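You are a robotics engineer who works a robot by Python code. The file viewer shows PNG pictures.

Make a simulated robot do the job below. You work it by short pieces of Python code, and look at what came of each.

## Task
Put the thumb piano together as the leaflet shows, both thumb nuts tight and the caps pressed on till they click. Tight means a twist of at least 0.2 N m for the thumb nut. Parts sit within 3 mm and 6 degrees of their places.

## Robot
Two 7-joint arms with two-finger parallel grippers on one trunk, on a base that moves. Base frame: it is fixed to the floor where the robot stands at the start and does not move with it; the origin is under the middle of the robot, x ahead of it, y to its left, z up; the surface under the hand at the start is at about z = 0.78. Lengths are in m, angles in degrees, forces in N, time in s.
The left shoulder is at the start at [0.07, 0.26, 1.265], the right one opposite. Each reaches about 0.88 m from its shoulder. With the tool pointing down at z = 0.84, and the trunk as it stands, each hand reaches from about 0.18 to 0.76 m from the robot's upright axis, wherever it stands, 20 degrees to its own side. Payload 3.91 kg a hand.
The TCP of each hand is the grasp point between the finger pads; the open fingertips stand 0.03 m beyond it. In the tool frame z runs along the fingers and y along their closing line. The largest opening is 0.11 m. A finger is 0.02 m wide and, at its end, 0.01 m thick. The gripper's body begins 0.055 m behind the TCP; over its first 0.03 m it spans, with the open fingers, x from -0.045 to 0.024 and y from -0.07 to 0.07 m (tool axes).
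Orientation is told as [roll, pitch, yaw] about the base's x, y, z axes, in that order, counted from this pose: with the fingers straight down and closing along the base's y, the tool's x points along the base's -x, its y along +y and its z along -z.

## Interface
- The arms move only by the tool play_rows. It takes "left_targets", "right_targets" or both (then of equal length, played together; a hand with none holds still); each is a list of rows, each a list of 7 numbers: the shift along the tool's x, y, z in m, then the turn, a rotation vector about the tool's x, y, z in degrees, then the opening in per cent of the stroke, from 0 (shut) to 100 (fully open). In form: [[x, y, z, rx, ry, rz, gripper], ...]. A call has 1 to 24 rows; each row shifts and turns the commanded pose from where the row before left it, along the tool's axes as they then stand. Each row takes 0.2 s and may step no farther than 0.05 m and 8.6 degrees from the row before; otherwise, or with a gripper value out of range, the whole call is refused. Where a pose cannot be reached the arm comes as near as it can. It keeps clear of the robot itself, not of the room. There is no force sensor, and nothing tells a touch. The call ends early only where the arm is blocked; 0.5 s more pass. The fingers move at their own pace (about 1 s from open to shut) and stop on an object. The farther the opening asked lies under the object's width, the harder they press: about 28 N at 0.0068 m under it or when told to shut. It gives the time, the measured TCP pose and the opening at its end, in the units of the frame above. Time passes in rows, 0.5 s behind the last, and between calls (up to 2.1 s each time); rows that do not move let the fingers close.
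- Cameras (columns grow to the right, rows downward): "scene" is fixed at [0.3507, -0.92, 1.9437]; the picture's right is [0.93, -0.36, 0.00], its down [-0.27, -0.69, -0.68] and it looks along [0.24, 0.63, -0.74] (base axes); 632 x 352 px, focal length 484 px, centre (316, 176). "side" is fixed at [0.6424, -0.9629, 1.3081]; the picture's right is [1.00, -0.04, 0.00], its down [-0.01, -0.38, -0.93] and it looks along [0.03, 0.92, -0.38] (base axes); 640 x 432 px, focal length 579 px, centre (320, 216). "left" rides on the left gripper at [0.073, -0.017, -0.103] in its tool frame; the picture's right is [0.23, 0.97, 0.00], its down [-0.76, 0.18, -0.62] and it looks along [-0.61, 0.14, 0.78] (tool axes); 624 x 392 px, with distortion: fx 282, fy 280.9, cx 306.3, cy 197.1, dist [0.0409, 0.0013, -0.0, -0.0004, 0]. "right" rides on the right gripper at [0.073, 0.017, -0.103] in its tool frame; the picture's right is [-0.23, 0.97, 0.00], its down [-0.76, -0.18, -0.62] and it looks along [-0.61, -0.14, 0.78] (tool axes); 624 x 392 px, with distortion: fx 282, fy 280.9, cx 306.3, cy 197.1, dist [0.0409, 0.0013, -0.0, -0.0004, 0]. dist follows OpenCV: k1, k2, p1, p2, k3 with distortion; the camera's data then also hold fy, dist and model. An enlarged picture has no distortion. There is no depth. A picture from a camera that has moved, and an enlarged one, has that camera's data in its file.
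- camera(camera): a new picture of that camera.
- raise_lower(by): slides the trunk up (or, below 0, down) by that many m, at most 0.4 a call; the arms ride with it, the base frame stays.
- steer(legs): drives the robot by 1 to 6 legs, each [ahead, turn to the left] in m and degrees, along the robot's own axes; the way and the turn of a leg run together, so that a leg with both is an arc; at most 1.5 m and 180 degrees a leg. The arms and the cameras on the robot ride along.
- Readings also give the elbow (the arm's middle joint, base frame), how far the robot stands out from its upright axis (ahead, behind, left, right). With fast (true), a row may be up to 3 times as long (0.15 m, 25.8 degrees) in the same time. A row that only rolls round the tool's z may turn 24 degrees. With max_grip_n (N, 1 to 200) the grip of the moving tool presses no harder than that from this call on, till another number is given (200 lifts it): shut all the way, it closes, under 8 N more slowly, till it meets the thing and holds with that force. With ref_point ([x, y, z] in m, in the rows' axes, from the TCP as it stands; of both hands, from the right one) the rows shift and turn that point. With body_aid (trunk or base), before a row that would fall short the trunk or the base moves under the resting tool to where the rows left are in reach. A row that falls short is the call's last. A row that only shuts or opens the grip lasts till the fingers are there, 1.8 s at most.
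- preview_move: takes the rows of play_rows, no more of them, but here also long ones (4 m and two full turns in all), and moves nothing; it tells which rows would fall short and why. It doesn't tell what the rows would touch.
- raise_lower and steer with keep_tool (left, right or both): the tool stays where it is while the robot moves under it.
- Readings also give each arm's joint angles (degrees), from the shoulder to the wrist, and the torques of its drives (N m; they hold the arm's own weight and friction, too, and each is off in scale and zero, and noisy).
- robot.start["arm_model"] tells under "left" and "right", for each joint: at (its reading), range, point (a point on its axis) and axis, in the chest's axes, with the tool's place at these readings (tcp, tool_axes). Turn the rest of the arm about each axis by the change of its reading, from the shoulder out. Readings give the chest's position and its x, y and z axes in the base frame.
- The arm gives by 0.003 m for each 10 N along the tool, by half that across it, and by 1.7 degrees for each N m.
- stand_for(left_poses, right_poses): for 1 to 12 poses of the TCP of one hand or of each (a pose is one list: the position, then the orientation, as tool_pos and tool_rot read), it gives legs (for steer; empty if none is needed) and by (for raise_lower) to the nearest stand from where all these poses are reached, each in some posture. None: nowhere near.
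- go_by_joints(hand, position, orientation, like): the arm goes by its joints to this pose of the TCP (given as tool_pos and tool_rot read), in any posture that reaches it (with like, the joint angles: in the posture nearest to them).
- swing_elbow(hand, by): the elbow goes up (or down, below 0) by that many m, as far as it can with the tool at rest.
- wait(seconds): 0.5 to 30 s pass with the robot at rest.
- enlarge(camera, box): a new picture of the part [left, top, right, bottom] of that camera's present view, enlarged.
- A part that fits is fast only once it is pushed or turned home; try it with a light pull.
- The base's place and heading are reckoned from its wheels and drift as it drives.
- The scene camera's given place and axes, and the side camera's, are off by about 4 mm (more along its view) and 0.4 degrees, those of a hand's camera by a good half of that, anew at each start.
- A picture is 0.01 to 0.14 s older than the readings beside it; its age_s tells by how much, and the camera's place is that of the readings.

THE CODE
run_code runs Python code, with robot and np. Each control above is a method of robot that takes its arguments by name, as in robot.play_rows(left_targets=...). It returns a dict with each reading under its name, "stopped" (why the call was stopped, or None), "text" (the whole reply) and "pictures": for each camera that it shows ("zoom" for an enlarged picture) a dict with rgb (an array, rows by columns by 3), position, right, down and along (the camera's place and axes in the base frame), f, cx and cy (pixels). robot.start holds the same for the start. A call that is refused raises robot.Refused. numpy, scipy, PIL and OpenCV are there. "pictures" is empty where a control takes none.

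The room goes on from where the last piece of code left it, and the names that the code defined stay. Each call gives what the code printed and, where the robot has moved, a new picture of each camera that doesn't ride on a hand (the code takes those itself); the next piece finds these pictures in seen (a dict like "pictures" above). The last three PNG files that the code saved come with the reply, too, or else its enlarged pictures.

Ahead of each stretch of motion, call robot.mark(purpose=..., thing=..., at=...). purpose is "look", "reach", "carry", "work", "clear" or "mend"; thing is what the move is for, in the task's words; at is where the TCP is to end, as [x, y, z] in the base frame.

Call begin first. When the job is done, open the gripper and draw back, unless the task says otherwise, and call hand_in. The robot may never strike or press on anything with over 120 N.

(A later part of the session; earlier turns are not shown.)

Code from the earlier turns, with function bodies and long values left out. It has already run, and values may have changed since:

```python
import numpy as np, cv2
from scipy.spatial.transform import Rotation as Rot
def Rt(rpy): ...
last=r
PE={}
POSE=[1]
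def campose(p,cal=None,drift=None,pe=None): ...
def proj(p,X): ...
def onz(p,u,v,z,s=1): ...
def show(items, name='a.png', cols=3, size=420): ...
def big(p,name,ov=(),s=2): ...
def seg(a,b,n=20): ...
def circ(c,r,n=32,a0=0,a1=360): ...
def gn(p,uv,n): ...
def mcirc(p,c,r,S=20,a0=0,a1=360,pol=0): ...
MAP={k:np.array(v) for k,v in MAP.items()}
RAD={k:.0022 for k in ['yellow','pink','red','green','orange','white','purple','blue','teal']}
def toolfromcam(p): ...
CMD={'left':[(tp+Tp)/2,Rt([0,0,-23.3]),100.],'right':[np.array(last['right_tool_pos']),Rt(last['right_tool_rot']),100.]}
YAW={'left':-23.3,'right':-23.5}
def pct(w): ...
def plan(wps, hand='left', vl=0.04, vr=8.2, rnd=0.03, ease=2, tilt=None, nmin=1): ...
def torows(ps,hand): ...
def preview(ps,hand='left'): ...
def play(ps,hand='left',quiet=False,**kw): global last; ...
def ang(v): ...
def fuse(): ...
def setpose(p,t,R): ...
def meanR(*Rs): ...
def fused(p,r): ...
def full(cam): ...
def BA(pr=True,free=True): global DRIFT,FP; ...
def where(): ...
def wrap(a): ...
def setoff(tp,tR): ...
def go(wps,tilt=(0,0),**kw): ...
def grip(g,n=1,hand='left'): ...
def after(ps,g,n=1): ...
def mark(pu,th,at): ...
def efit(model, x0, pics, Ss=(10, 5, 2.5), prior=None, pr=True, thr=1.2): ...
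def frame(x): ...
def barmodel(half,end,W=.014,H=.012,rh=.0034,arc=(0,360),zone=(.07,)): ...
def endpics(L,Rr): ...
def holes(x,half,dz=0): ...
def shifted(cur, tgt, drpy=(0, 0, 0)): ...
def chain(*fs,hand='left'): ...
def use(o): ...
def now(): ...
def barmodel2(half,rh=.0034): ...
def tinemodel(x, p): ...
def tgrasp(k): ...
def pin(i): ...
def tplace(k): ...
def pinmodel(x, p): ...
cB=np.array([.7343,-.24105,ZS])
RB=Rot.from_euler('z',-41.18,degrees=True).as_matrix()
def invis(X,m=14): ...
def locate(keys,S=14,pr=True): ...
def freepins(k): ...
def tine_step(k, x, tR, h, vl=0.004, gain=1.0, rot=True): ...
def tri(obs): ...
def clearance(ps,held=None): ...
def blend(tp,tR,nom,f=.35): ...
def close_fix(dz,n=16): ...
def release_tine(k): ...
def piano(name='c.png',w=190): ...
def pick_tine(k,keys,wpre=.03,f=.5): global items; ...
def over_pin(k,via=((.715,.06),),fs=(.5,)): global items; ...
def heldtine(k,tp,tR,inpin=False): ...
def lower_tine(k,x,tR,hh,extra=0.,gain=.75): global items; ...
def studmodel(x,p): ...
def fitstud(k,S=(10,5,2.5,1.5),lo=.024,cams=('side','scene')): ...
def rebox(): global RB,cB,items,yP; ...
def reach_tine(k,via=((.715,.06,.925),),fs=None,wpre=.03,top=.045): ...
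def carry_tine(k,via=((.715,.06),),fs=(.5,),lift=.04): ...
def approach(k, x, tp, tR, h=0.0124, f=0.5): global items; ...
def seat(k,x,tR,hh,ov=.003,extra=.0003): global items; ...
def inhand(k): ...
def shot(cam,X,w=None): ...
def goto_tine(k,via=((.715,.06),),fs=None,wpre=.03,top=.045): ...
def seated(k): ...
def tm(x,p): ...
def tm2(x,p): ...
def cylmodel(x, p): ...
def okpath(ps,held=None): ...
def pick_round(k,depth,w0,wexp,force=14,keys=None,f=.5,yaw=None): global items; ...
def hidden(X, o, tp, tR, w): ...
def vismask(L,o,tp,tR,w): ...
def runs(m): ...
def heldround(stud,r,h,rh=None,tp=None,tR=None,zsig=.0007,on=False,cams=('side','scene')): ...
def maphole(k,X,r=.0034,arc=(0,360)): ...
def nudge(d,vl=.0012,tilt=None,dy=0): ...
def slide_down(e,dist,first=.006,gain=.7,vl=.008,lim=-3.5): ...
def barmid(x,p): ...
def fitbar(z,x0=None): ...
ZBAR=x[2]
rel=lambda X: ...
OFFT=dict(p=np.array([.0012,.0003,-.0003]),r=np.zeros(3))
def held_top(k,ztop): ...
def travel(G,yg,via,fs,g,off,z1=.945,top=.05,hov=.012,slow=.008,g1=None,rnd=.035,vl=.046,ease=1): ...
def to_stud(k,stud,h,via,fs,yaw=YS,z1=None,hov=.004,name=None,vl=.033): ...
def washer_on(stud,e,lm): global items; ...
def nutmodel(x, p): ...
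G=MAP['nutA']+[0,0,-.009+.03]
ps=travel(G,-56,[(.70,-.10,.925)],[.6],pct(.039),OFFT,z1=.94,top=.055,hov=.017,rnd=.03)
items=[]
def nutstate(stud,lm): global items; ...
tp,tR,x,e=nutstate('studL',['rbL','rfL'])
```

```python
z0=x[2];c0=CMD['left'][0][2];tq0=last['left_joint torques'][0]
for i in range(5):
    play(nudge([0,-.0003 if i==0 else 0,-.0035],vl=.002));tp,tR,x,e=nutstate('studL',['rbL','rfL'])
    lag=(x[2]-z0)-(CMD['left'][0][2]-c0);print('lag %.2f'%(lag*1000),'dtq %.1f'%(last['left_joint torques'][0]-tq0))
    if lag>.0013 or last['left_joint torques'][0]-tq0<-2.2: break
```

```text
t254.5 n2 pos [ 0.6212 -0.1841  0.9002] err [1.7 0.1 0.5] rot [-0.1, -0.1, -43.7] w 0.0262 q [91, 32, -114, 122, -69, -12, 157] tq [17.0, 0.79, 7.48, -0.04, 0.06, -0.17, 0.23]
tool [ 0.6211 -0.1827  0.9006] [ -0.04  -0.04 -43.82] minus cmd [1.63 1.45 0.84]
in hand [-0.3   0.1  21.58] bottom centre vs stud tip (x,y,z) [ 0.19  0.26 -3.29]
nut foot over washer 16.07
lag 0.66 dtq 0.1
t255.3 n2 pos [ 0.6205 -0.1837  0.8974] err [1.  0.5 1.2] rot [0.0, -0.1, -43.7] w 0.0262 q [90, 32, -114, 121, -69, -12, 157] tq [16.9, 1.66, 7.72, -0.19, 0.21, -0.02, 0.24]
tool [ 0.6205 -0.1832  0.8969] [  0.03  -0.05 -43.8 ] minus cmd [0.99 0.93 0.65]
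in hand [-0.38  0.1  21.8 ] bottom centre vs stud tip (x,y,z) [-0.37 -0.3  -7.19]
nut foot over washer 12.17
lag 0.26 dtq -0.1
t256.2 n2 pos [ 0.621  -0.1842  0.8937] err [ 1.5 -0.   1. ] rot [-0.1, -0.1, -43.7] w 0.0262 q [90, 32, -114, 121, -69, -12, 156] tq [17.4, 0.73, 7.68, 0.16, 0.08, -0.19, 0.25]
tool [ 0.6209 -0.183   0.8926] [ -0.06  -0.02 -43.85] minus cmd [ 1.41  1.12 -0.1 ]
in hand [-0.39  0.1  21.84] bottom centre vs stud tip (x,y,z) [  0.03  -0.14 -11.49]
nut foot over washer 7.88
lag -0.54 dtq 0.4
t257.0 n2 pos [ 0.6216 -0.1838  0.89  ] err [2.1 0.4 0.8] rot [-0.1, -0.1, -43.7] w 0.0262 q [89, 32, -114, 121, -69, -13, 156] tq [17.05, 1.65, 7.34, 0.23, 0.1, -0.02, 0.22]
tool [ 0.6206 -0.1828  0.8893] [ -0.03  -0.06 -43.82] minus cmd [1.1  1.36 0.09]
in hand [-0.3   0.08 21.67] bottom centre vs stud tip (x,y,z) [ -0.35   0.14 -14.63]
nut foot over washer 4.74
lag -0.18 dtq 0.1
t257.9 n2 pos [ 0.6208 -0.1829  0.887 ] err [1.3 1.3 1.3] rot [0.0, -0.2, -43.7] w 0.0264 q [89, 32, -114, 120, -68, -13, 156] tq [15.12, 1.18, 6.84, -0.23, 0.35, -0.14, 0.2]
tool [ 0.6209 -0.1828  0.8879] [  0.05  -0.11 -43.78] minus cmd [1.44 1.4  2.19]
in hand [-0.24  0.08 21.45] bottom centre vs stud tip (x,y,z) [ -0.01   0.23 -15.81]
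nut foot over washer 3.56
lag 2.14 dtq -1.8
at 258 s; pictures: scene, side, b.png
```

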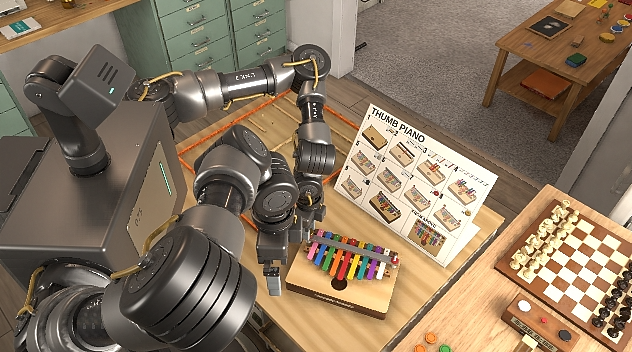

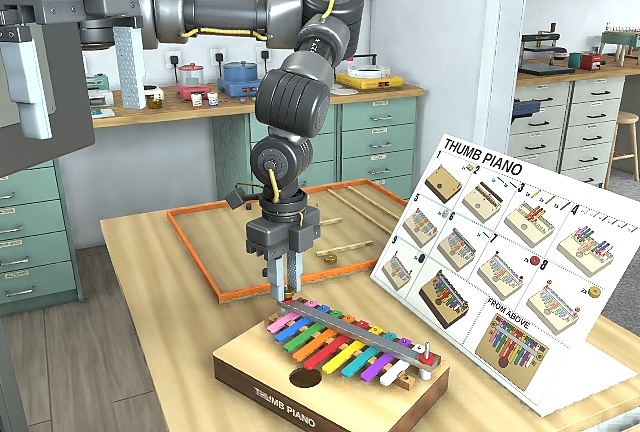

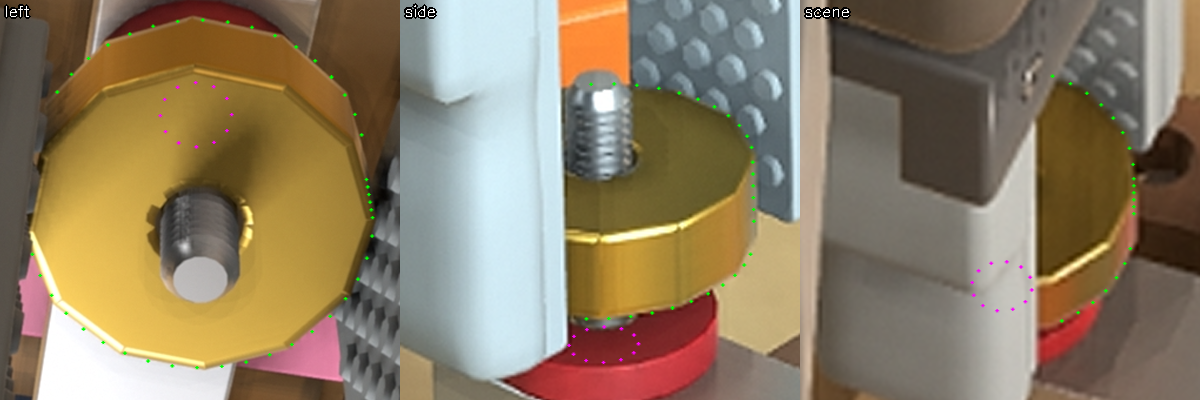

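```python
def torows(ps,hand):
    p,R,_=CMD[hand];rows=[]
    for q,S,g,y in ps:
        rows.append([round(float(v),9)+0. for v in np.r_[R.T@(q-p),Rot.from_matrix(R.T@S).as_rotvec(degrees=True),np.clip(g,0,100)]]);p,R=q,S
    return rows
def roll(th,step=20,g=None):
    p,R,g0=CMD['left'];n=int(np.ceil(abs(th)/step));g=g0 if g is None else g
    return [(p.copy(),R@Rot.from_euler('z',th*i/n,degrees=True).as_matrix(),g,YAW['left']-th*i/n) for i in range(1,n+1)]
def nutfit(stud,z,cams=('side','scene'),hand=True):
    # height of the nut's top from the fixed cameras, with the nut on the stud's axis
    tp,tR=toolfromcam(full('left'));w=last['left_gripper_width'];c=np.r_[MAP[stud][:2],z];ps=[shot(k,c-[0,0,.004],60) for k in cams];r=.0132
    def geo(x,p):
        o,_=campose(p);c=np.array(x[:3]);a=ang(o-c);n=np.array([-np.sin(np.radians(a)),np.cos(np.radians(a)),0])*r;hh=np.array([0,0,.008])
        return [circ(c,r,20,a+95,a+160),circ(c,r,20,a+200,a+265),circ(c-hh,r,50,a-80,a+80),seg(c+n-hh*.1,c+n-hh*.9,10),seg(c-n-hh*.1,c-n-hh*.9,10),circ(c-[0,0,.0003],r,40,a-75,a+75)]
    for p in ps: p['vis']=[runs(m) for m in vismask(geo(c,p),campose(p)[0],tp,tR,w)]
    m=lambda x,p:[l[i] for l,rs in zip(geo(x,p),p['vis']) for i in rs];use_=[p for p in ps if sum(len(i) for rs in p['vis'] for i in rs)>6]
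    x=efit(m,c,use_,(12,6,3,2),prior=[.0001,.0001,.003],pr=False)
    print('nut top %.2f foot over washer %.2f'%(x[2]*1000,(x[2]-.011-ZBAR-.004)*1000),'xy',((x[:2]-MAP[stud][:2])*1000).round(2),'tool z-cmd %.2f'%((tp[2]-CMD['left'][0][2])*1000))
    show([(p,x-[0,0,.004],150 if p['cam']=='side' else 100,[np.vstack(m(x,p))[::2]] if any(p is q for q in use_) else [],p['cam']) for p in ps],'b.png',2,450);return x
x=nutfit('studL',x[2])
mark('work','thumb nut',now())
play(roll(120,20));x=nutfit('studL',x[2]-.0005)
```

```text
nut top 866.80 foot over washer 3.87 xy [-0.19 -0.06] tool z-cmd 2.19
t259.9 n6 pos [ 0.6212 -0.1833  0.8862] err [1.7 0.9 0.5] rot [0.1, -0.1, -164.5] w 0.0262 q [92, 30, -120, 120, -63, -13, 36] tq [15.99, 0.97, 6.94, 0.1, 0.18, -0.36, 0.29]
nut top 866.18 foot over washer 3.26 xy [0.15 0.24] tool z-cmd 1.03
at 260 s; pictures: scene, side, b.png
```

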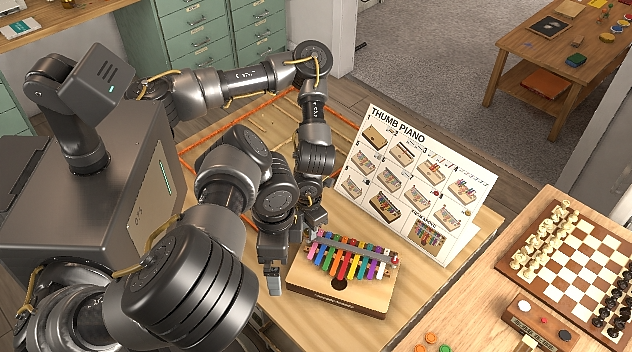

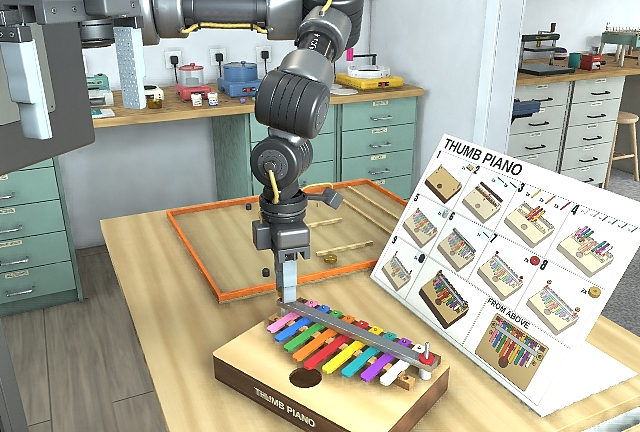

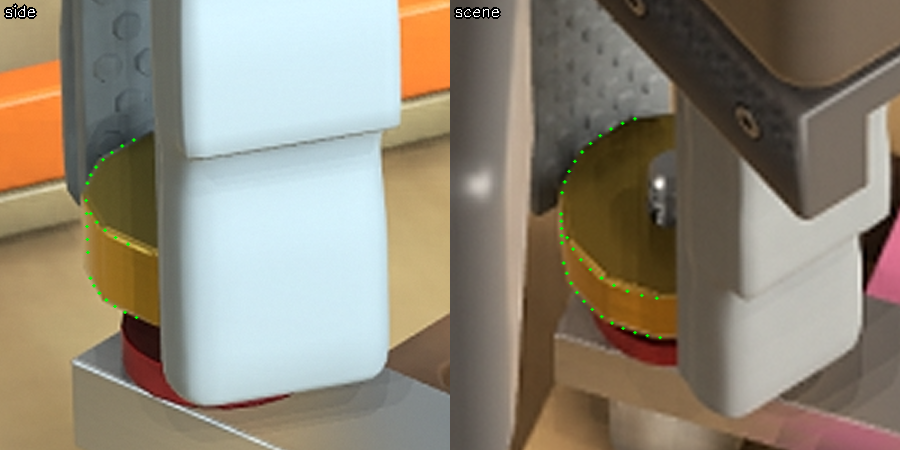

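```python
import inspect
mark('work','thumb nut',[.6212,-.1831,.886])
play(chain(lambda:nudge([0,0,-.0006]),lambda:roll(200,20)))
x=nutfit('studL',.8655)
print(last['text'].split('\n')[12])
```

```text
t263.0 n11 pos [ 0.6228 -0.1836  0.8848] err [ 3.3  0.6 -0.3] rot [-0.1, 0.1, -4.0] w 0.0262 q [96, 28, -128, 120, -56, -12, -163] tq [17.01, 0.12, 6.59, -0.1, 0.09, -0.21, 0.29]
nut top 866.29 foot over washer 3.37 xy [-0.19 -0.03] tool z-cmd -0.38
right_elbow: [0.3245, -0.6617, 1.527]
at 263 s; pictures: scene, side, b.png
```

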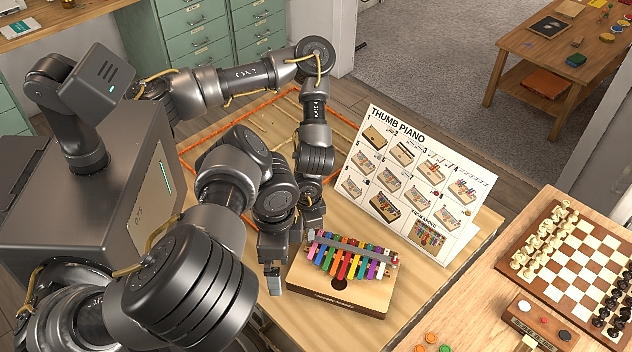

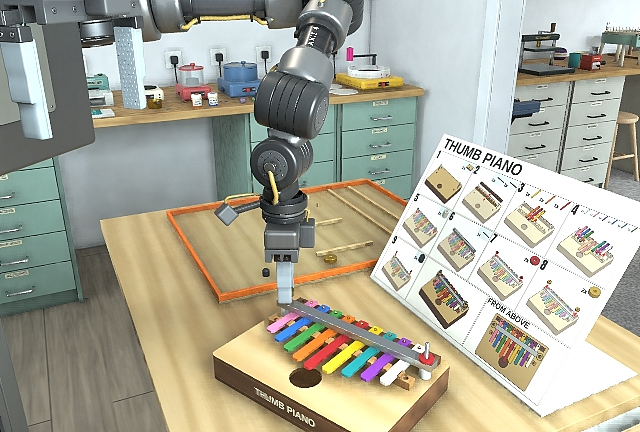

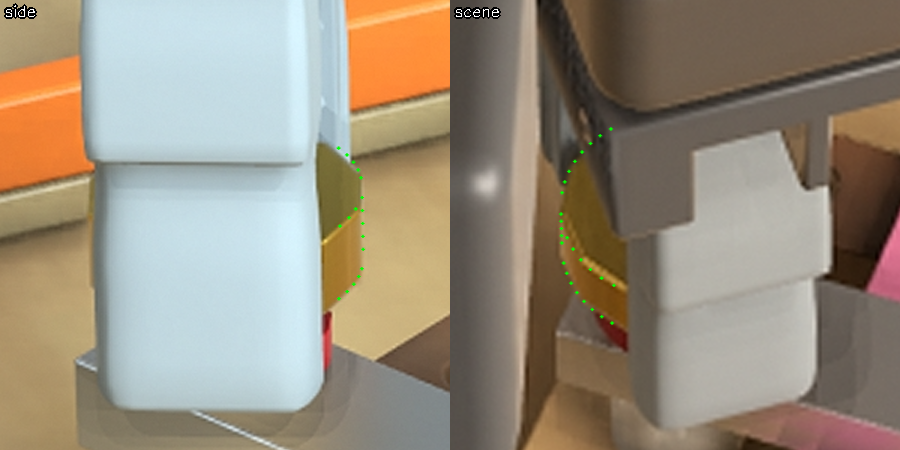

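```python
tp,tR,xx,e=nutstate('studL',['rbL','rfL'])
print(tp,xx,e)
```

```text
tool [ 0.623  -0.1835  0.8794] [-0.15  0.08 -3.95] minus cmd [ 3.51  0.68 -5.76]
in hand [-0.79  0.38 21.36] bottom centre vs stud tip (x,y,z) [  2.57  -0.1  -24.27]
nut foot over washer -4.90
[ 0.623  -0.1835  0.8794] [ 0.6238 -0.1832  0.858 ] [ 0.0026 -0.0001 -0.0273]
at 263 s; pictures: b.png
```

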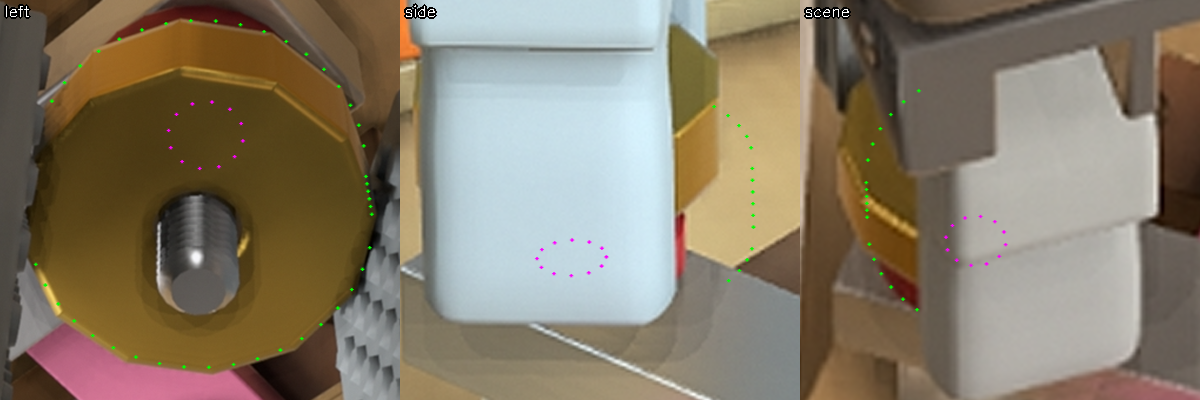

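```python
PE.pop(('left',POSE[0]),None)
f=full('left');big(f,'a.png',[circ(MAP[k],RAD[k],16) for k in ['rbL','rfL','rbR','rfR']]+[circ(MAP['studL'],.0017,10)],2)
p=shot('side',np.array([.66,-.23,.84]),200);big(p,'c.png',[circ(MAP[k],RAD[k],16) for k in ['rbL','rfL','rbR','rfR']],1.5)
```

```text
at 263 s; pictures: a.png, c.png
```

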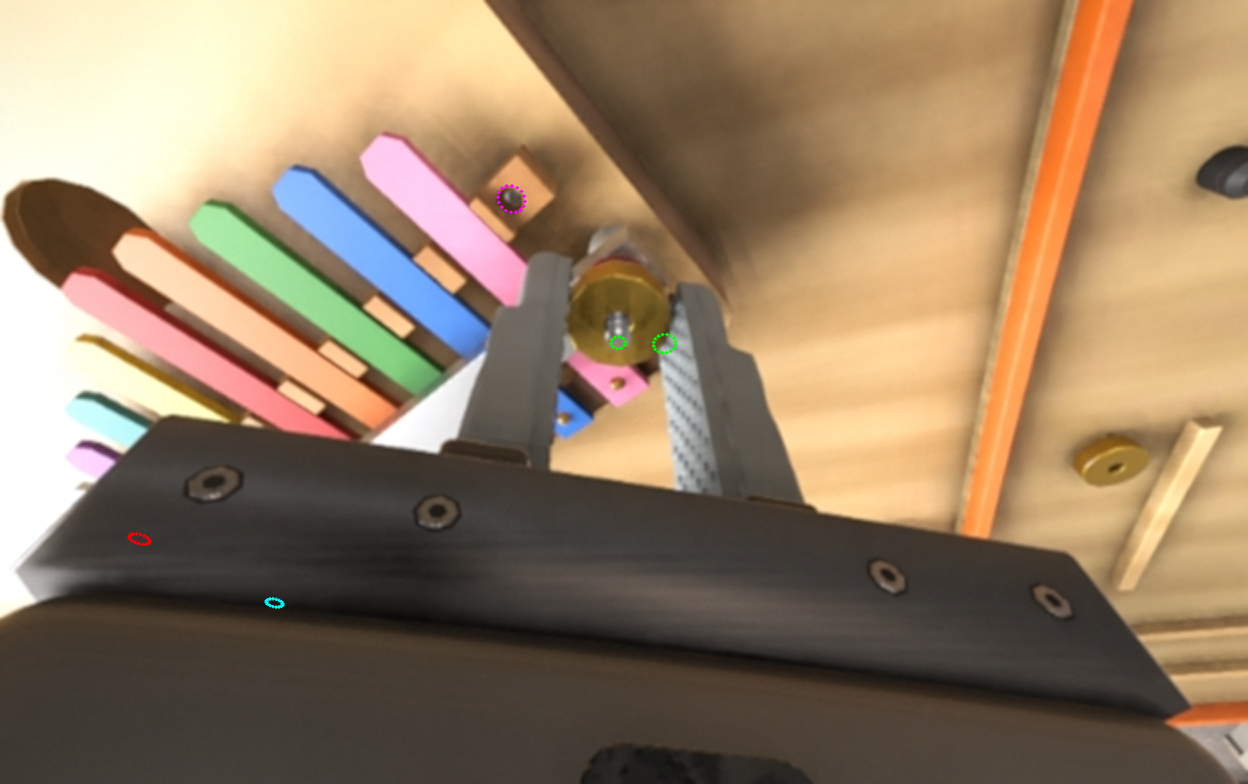

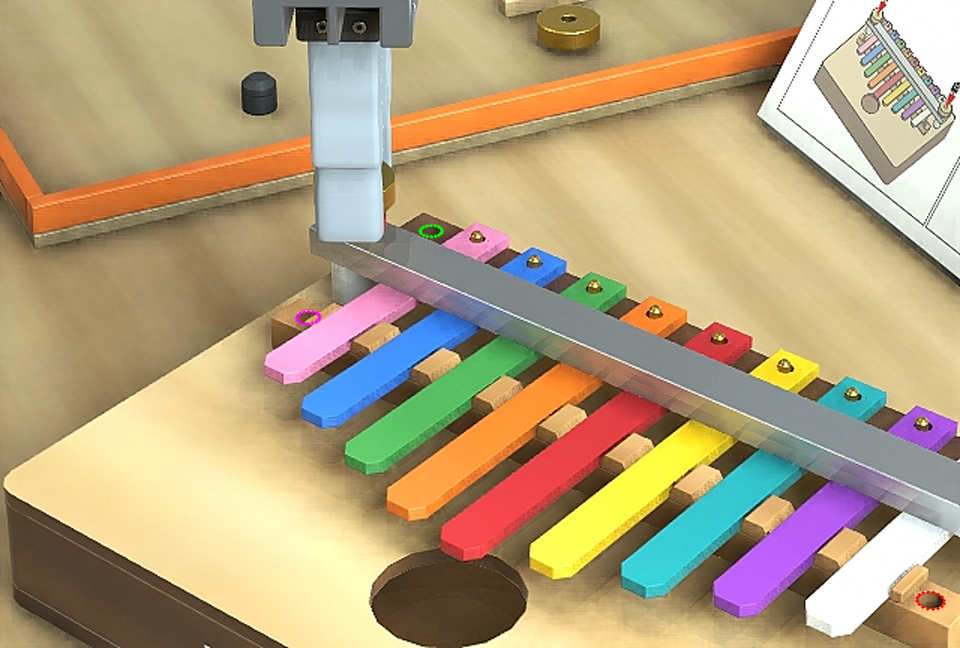

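```python
p=shot('left',np.r_[MAP['studL'][:2],.866],70)
def poly12(c,ap,a0,n=6,idx=range(12)):
    R_=ap/np.cos(np.pi/12);out=[]
    for i in idx:
        a,b=np.radians(a0+30*i-15),np.radians(a0+30*i+15)
        A=c+R_*np.array([np.cos(a),np.sin(a),0]);B=c+R_*np.array([np.cos(b),np.sin(b),0])
        out.append(seg(A+(B-A)*.15,A+(B-A)*.85,n))
    return out
big(p,'a.png',[np.vstack(poly12(np.r_[MAP['studL'][:2],.8655],.013,YAW['left']+90)),circ(MAP['studL'],.00175,16)],1.5)
```

```text
at 263 s; pictures: a.png
```

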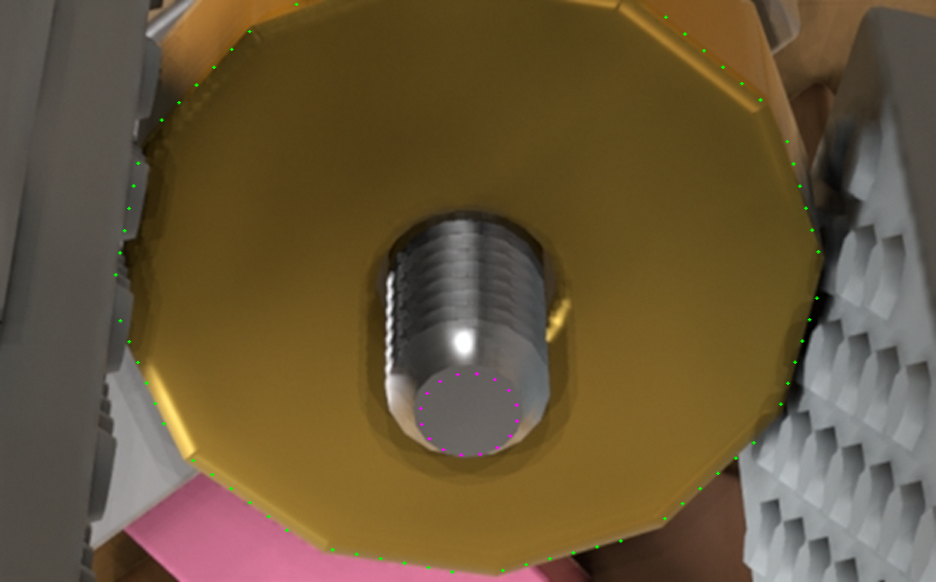

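```python
def nuth(stud,z,a0=None,save=True):
    # nut's top under the stud's tip, from the hand camera alone
    c0=MAP[stud];p=shot('left',np.r_[c0[:2],z-.002],100);o,_=campose(p);ac=ang(o-c0);a0=YAW['left']+90 if a0 is None else a0
    tp,tR=toolfromcam(full('left'));w=last['left_gripper_width']
    def geo(x,p):
        c=np.array([x[0],x[1],x[2]]);t=np.array([x[0],x[1],c0[2]])
        n=np.array([-np.sin(np.radians(ac)),np.cos(np.radians(ac)),0])*.003
        idx=[i for i in range(12) if abs((a0+30*i-ac+180)%360-180)>105];near=[i for i in range(12) if abs((a0+30*i-ac+180)%360-180)<65]
        L=poly12(c-[0,0,.0002],x[4],a0+np.degrees(x[3]),6,idx)+poly12(c-[0,0,.0078],x[4],a0+np.degrees(x[3]),6,near)
        return L+[circ(t,.00185,40),seg(t+n-[0,0,.003],t+n-[0,0,.007],8),seg(t-n-[0,0,.003],t-n-[0,0,.007],8)]
    x0=np.array([c0[0],c0[1],z,0,.013])
    p['vis']=[runs(m) for m in vismask(geo(x0,p),o,tp,tR,w)];m=lambda x,p:[l[i] for l,rs in zip(geo(x,p),p['vis']) for i in rs]
    x=efit(m,x0,[p],(10,6,3,2),prior=[.002,.002,.003,.2,.0002],pr=False)
    print('nut top %.2f foot over washer %.2f'%(x[2]*1000,(x[2]-.011-ZBAR-.004)*1000),'xy',((x[:2]-c0[:2])*1000).round(2),'flat dir vs pads %.1f'%np.degrees(x[3]),'ap %.2f'%(x[4]*1000),'tool z %.2f -cmd %.2f'%(tp[2]*1000,(tp[2]-CMD['left'][0][2])*1000))
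    if save: big(p,'b.png',[np.vstack(m(x,p))],1.3)
    return x
x=nuth('studL',.8655)
```

```text
nut top 866.11 foot over washer 3.18 xy [-0.27 -0.06] flat dir vs pads 3.5 ap 12.99 tool z 884.76 -cmd -0.38
at 263 s; pictures: b.png
```

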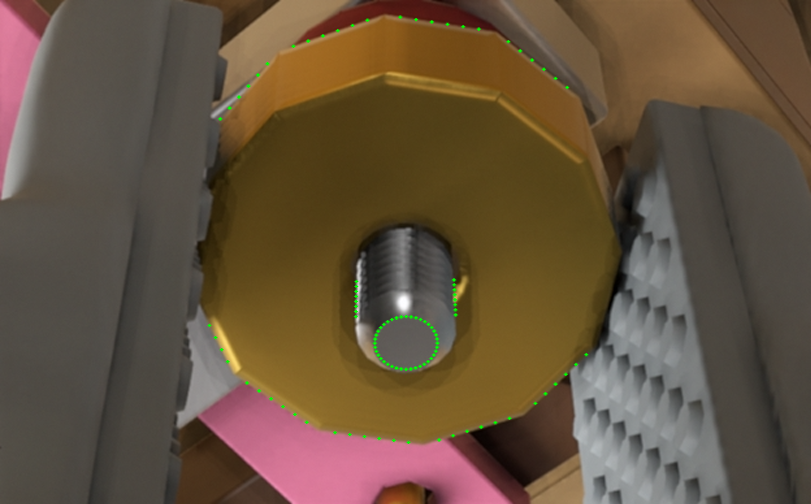

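```python
mark('work','thumb nut',[.6212,-.1831,.885])
play(chain(lambda:grip(pct(.037)),lambda:roll(-303.5,24)))
x=nutfit('studL',.866)
x2=nuth('studL',.866,save=False)
p=shot('side',np.r_[MAP['studL'][:2],.858],50);big(p,'a.png',[],1.3)
```

```text
t266.9 n14 pos [ 0.6226 -0.184   0.885 ] err [ 3.1  0.2 -0.1] rot [0.1, 0.0, -60.4] w 0.037 q [87, 32, -112, 120, -70, -14, 139] tq [17.67, 1.23, 7.71, -0.09, -0.12, -0.05, 0.24]
nut top 865.63 foot over washer 2.70 xy [-0.2   0.22] tool z-cmd 0.22
nut top 866.17 foot over washer 3.25 xy [ 0.2  -0.31] flat dir vs pads -0.3 ap 13.05 tool z 885.36 -cmd 0.22
at 267 s; pictures: scene, side, b.png, a.png
```

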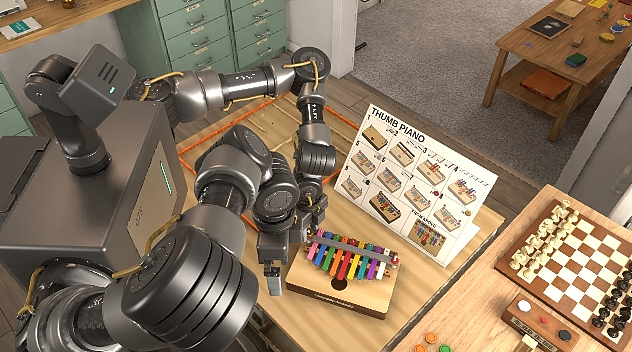

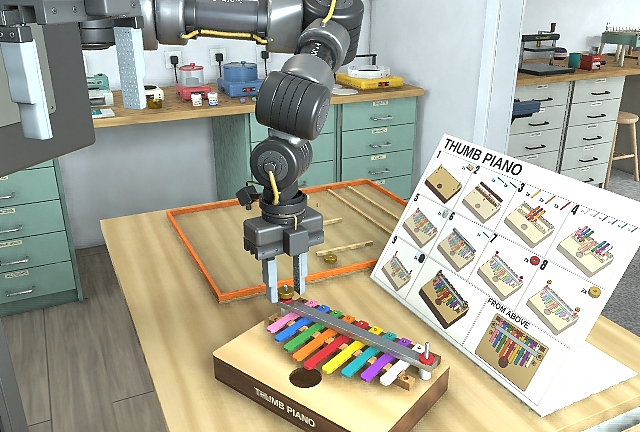

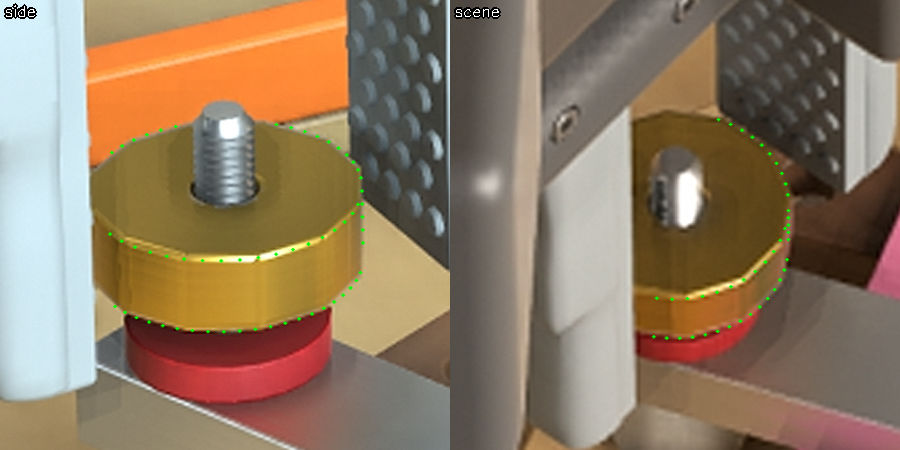

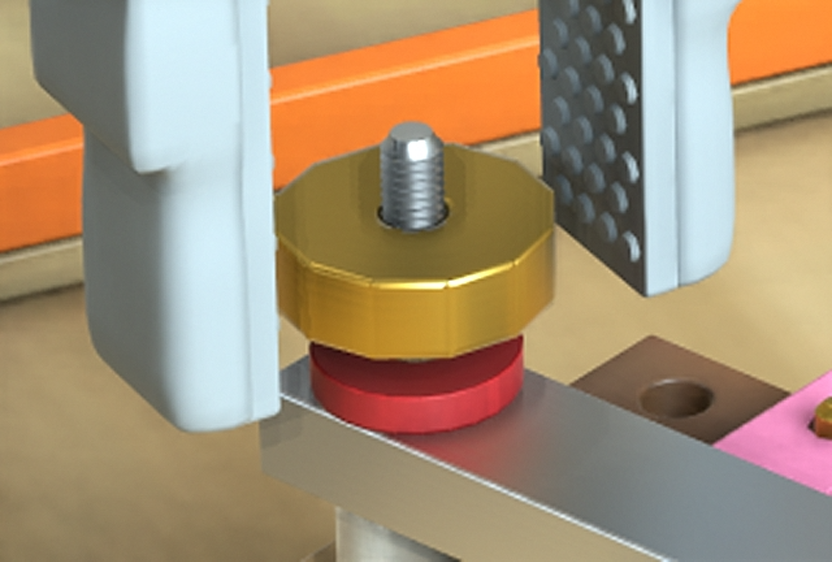

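```python
p,R,g=CMD['left']
play([(p+[-.0006,.0004,0],R,0.,YAW['left'])]+[(p+[-.0006,.0004,0],R,0.,YAW['left'])],max_grip_n=15)
play(chain(lambda:roll(150,22),lambda:nudge([0,0,-.0006]),lambda:roll(150,22)))
x2=nuth('studL',.8652)
```

```text
t268.0 n2 pos [ 0.6224 -0.1833  0.8848] err [ 3.5  0.5 -0.3] rot [0.2, -0.1, -60.4] w 0.0252 q [87, 32, -112, 120, -70, -14, 139] tq [16.64, 1.57, 7.2, 1.13, 0.1, 0.2, 0.27]
t271.6 n15 pos [ 0.6187 -0.1824  0.8835] err [-0.2  1.4 -1. ] rot [-0.1, 0.3, -0.8] w 0.0246 q [96, 28, -127, 120, -57, -12, -160] tq [18.31, 1.46, 6.7, -1.93, -0.36, -0.8, 0.2]
nut top 865.25 foot over washer 2.33 xy [-0.59 -0.26] flat dir vs pads 7.8 ap 12.99 tool z 883.59 -cmd -0.96
at 272 s; pictures: scene, side, b.png
```

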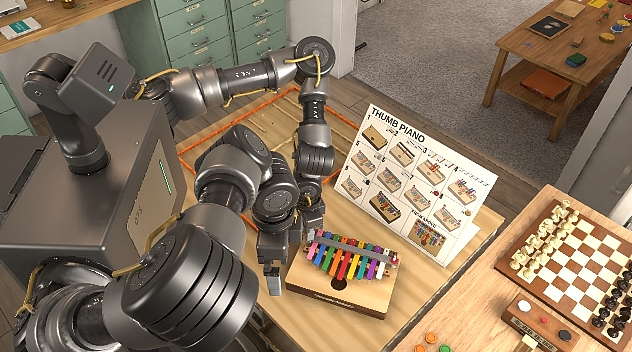

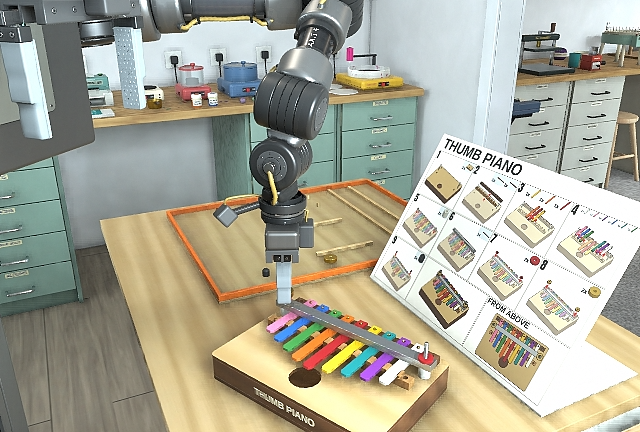

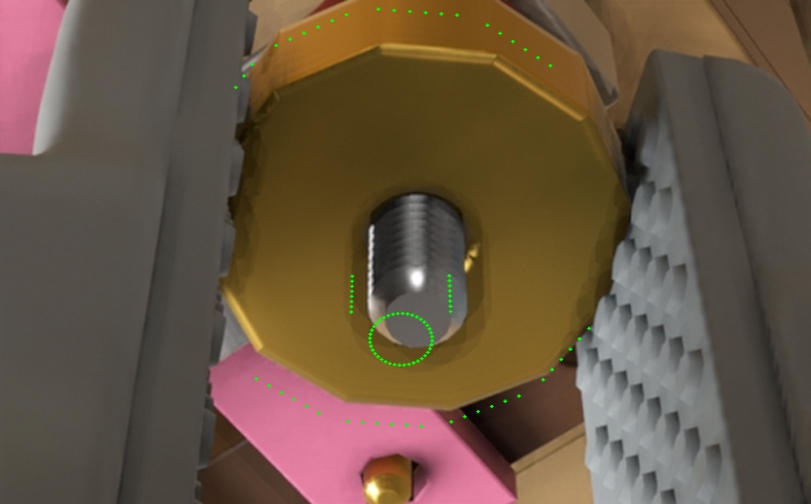

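```python
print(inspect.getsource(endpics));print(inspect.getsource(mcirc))
def holes(keys=('rbL','rfL','rbR','rfR'),S=14):
    global items
    items=[];out={}
    for k in keys:
        p=shot('side',MAP[k]);u,kk,s,ring=mcirc(p,MAP[k],RAD[k],S,pol=0);items.append((p,u,40,[ring[::4],circ(MAP[k],RAD[k],12)],k))
        out[k]=onz(p,u,MAP[k][2])
        print(k,((out[k]-MAP[k])*1000).round(2))
    return out
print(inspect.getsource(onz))
h=holes()
x=fitstud('studR',lo=.018);print('studR',((x-MAP['studR'])*1000).round(2))
show(items,'a.png',3,300)
```

```text
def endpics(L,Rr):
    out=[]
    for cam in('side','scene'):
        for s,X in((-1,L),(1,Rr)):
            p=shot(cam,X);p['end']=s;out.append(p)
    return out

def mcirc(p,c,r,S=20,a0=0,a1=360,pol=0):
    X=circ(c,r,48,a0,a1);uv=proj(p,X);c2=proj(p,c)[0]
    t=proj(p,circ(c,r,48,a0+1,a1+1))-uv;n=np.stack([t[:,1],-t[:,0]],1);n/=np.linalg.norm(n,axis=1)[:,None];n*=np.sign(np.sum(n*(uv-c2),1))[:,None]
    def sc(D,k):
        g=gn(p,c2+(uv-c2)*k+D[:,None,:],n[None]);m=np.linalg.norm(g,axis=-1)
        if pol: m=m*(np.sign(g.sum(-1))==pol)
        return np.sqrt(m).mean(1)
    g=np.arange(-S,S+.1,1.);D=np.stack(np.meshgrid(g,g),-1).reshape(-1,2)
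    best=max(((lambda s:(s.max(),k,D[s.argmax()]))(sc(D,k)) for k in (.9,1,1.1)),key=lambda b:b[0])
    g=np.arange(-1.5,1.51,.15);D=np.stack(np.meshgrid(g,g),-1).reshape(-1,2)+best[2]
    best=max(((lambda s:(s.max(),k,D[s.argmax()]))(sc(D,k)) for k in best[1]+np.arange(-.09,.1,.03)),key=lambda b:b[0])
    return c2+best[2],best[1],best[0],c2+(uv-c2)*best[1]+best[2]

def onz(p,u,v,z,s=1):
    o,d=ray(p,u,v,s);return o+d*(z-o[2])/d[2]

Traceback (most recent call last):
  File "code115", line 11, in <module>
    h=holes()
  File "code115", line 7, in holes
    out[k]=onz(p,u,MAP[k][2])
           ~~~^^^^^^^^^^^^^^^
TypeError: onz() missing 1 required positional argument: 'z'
at 272 s; pictures: 1098_zoom.png
```

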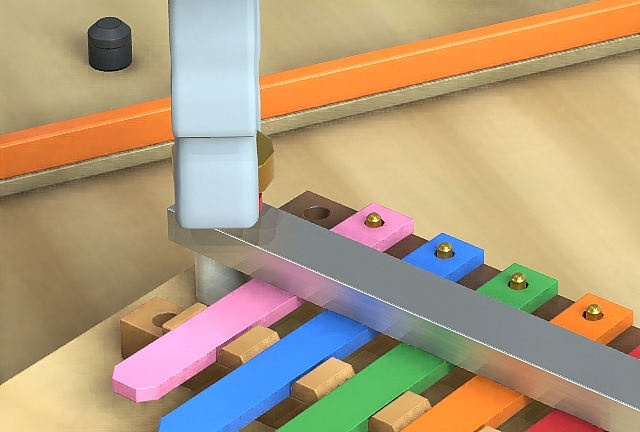

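```python
def holes(keys=('rbL','rfL','rbR','rfR'),S=14):
    global items
    items=[];out={}
    for k in keys:
        p=shot('side',MAP[k]);u,kk,s,ring=mcirc(p,MAP[k],RAD[k],S,pol=0);items.append((p,u,40,[ring[::4],circ(MAP[k],RAD[k],12)],k))
        d=u-proj(p,MAP[k])[0];u0=proj(p,MAP[k])[0]
        out[k]=onz(p,*u,MAP[k][2])-onz(p,*u0,MAP[k][2])
        print(k,(out[k]*1000).round(2))
    return out
h=holes()
x=fitstud('studR',lo=.018);print('studR',((x-MAP['studR'])*1000).round(2))
show(items,'a.png',3,300)
```

```text
rbL [ 1.65 -4.75  0.  ]
rfL [-0.8  -0.03  0.  ]
rbR [-1.8   0.95  0.  ]
rfR [-0.74  0.9   0.  ]
studR [-0.73  0.92 -0.  ]
at 272 s; pictures: a.png
```

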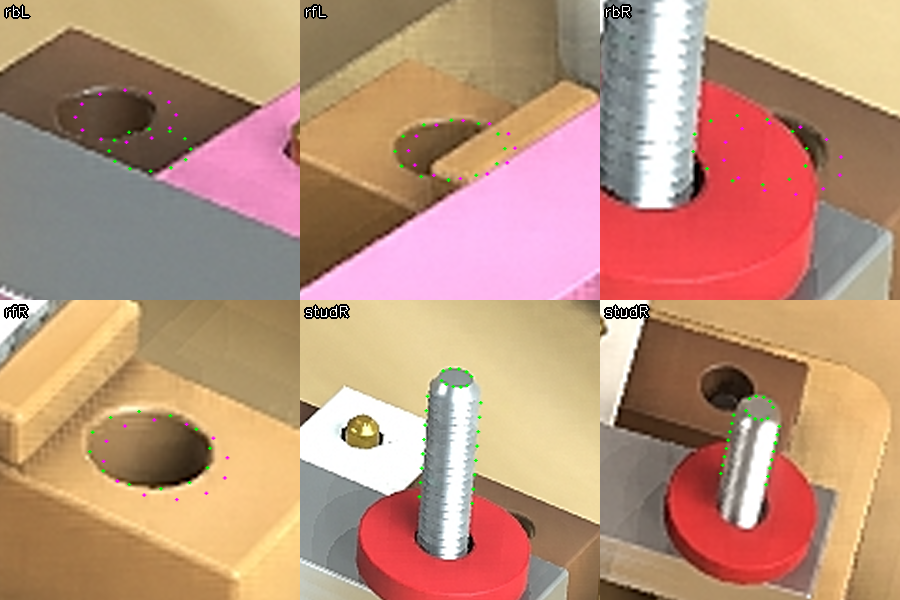

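```python
def nuth(stud,z,a0=None,save=True,c0=None):
    c0=MAP[stud].copy() if c0 is None else c0;p=shot('left',np.r_[c0[:2],z-.002],110);o,_=campose(p);ac=ang(o-c0);a0=YAW['left']+90 if a0 is None else a0
    tp,tR=toolfromcam(full('left'));w=last['left_gripper_width']
    def geo(x,p):
        c=np.array([x[0],x[1],x[2]]);t=np.array([x[0],x[1],c0[2]])
        n=np.array([-np.sin(np.radians(ac)),np.cos(np.radians(ac)),0])*.003
        idx=[i for i in range(12) if abs((a0+30*i-ac+180)%360-180)>105];near=[i for i in range(12) if abs((a0+30*i-ac+180)%360-180)<65]
        L=poly12(c-[0,0,.0002],x[4],a0+np.degrees(x[3]),6,idx)+poly12(c-[0,0,.0078],x[4],a0+np.degrees(x[3]),6,near)
        return L+[circ(t,.00185,40),seg(t+n-[0,0,.003],t+n-[0,0,.007],8),seg(t-n-[0,0,.003],t-n-[0,0,.007],8)]
    x0=np.array([c0[0],c0[1],z,0,.013])
    p['vis']=[runs(m) for m in vismask(geo(x0,p),o,tp,tR,w)];m=lambda x,p:[l[i] for l,rs in zip(geo(x,p),p['vis']) for i in rs]
    # coarse search for the shift in the picture
    L=m(x0,p);uv=[proj(p,l) for l in L];t=np.vstack([np.gradient(u,axis=0) for u in uv]);uv=np.vstack(uv);n=np.stack([t[:,1],-t[:,0]],1);n/=np.linalg.norm(n,axis=1)[:,None]+1e-9
    g=np.arange(-45,45.1,2.);D=np.stack(np.meshgrid(g,g),-1).reshape(-1,2);sc=np.sqrt(np.linalg.norm(gn(p,uv[None]+D[:,None],n[None]),axis=-1)).mean(1);d=D[sc.argmax()]
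    u0=proj(p,x0[:3])[0];x0[:2]+=(onz(p,*(u0+d),z)-onz(p,*u0,z))[:2]
    p['vis']=[runs(m_) for m_ in vismask(geo(x0,p),o,tp,tR,w)]
    x=efit(m,x0,[p],(10,6,3,2),prior=[.002,.002,.003,.2,.0002],pr=False)
    print('nut top %.2f foot over washer %.2f'%(x[2]*1000,(x[2]-.011-ZBAR-.004)*1000),'xy',((x[:2]-c0[:2])*1000).round(2),'flat dir vs pads %.1f'%np.degrees(x[3]),'ap %.2f'%(x[4]*1000),'tool z %.2f -cmd %.2f'%(tp[2]*1000,(tp[2]-CMD['left'][0][2])*1000),'in hand',(tR.T@(x[:3]-tp)*1000).round(2))
    if save: big(p,'b.png',[np.vstack(m(x,p))],1.3)
    return x
x2=nuth('studL',.8652)
```

```text
nut top 865.28 foot over washer 2.36 xy [-2.25  0.42] flat dir vs pads 7.2 ap 12.98 tool z 883.59 -cmd -0.96 in hand [-0.52 -0.2  18.3 ]
at 272 s; pictures: b.png
```

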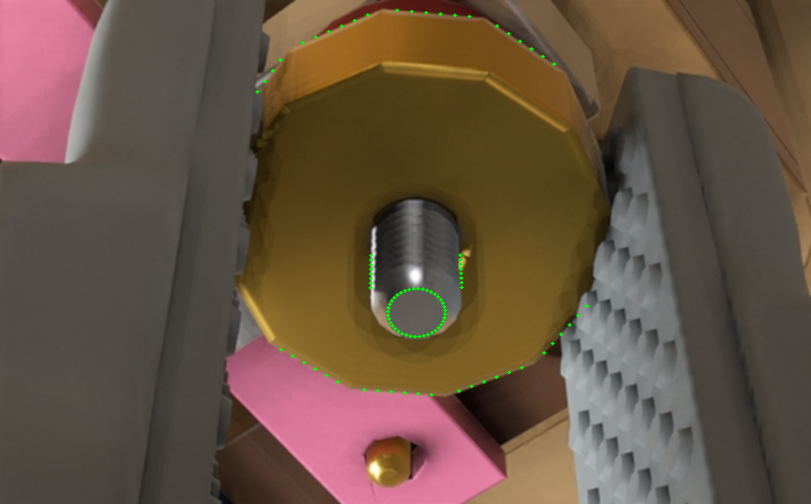

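```python
def restroke(y0,y1,dz=-.0005,dxy=(0,0),force=15):
    play(chain(lambda:grip(pct(.036)),lambda:roll(YAW['left']-y0,24)),quiet=True)
    p,R,g=CMD['left'];q=p+[dxy[0],dxy[1],0]
    play([(q,R,0.,YAW['left'])]*2,max_grip_n=force)
    th=y0-y1
    play(chain(lambda:roll(th/2,23),lambda:nudge([0,0,dz]),lambda:roll(th/2,23)))
restroke(-53.3,-366,dxy=(-.0003,.0002))
x2=nuth('studL',.8644)
```

```text
t276.5 n2 pos [ 0.62   -0.1834  0.885 ] err [1.4 0.2 0.5] rot [-0.2, 0.0, -53.3] w 0.0254 q [86, 32, -111, 120, -71, -14, 146] tq [17.07, 1.63, 7.31, 0.43, -0.08, -0.19, 0.2]
t280.1 n15 pos [ 0.6198 -0.1834  0.8838] err [ 1.2  0.2 -0.2] rot [0.1, 0.0, -6.1] w 0.0246 q [96, 28, -128, 121, -56, -12, -165] tq [17.69, 0.94, 7.4, -0.28, 0.15, 0.01, 0.21]
nut top 863.92 foot over washer 0.99 xy [-0.97 -0.23] flat dir vs pads -6.2 ap 13.15 tool z 883.48 -cmd -0.57 in hand [-0.66 -0.   19.56]
at 281 s; pictures: scene, side, b.png
```

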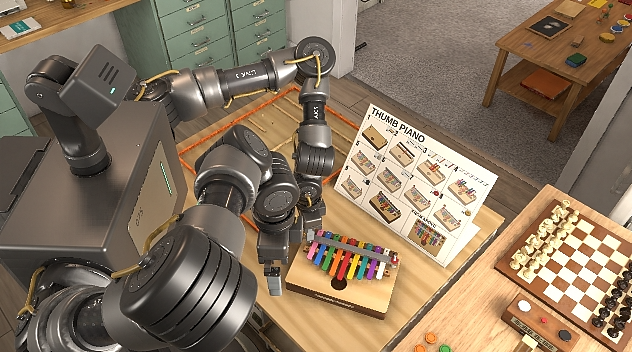

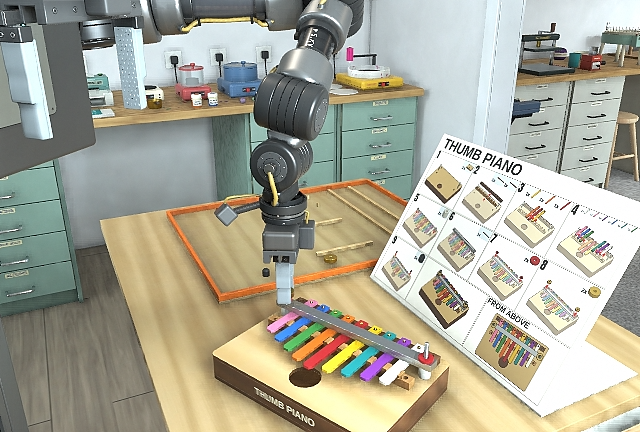

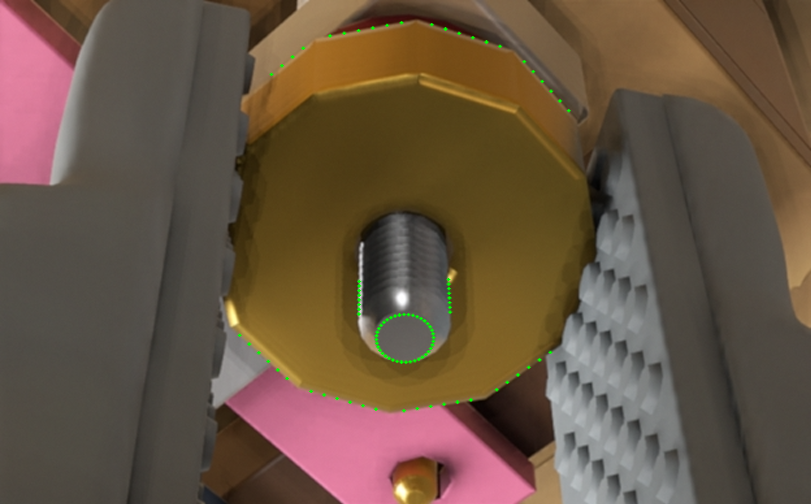

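```python
f=full('side')
cs=[onz(f,*u,.8222) for u in [(214,355),(388,425),(449,371)]]
print([c.round(4) for c in cs]);print([(RB.T@(c-cB)).round(4) for c in cs])
T=cB+RB@[-.105,-.135,0];T[2]=.8222;print('T',T,np.linalg.norm((T-MAP['studL'])[:2]))
big(f,'a.png',[circ(T,.01,12)],2)
for lean,yw in[(30,25),(35,30),(25,20)]:
    Rr=Rt([0,-lean,yw]);zt=Rr[:,2];drop=.01*np.sin(np.radians(lean))
    P=T+[0,0,drop]-.03*zt
    ps=plan([(P+[0,0,.07]-.02*zt*[1,1,0],yw,0),(P+[0,0,.008],yw,0)],hand='right',tilt=(0,-lean),vl=.035)
    r=robot.preview_move(right_targets=torows(ps,'right'));print(lean,yw,len(ps),P.round(4),r['text'])
```

```text
[array([ 0.5213, -0.2842,  0.8222]), array([ 0.7427, -0.4307,  0.8222]), array([ 0.8395, -0.334 ,  0.8222])]
[array([-0.1296, -0.1726, -0.0114]), array([ 0.1335, -0.1364, -0.0114]), array([ 0.1423,  0.0001, -0.0114])]
T [ 0.5646 -0.2722  0.8222] 0.10555526916484566
30 25 14 [ 0.551  -0.2785  0.8532] right hand would fall short: row 9, 10, 11, 12, 14 (row 9: the arm would meet the robot's body; short by 0.017 m and 3.0 degrees; another posture of the arm reaches the last pose; with body_aid the robot looks for a place from which the rows are in reach)
35 30 14 [ 0.5497 -0.2808  0.8525] right hand would fall short: row 8, 9, 10, 11, 12 (row 8: the arm would meet the robot's body; short by 0.004 m and 1.0 degrees; another posture of the arm reaches the last pose; with body_aid the robot looks for a place from which the rows are in reach)
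25 20 14 [ 0.5526 -0.2765  0.8536] right hand would fall short: row 10, 11, 12, 13, 14 (row 10: the arm would meet the robot's body; short by 0.031 m and 4.0 degrees; another posture of the arm reaches the last pose; with body_aid the robot looks for a place from which the rows are in reach)
at 281 s; pictures: scene, side, a.png
```

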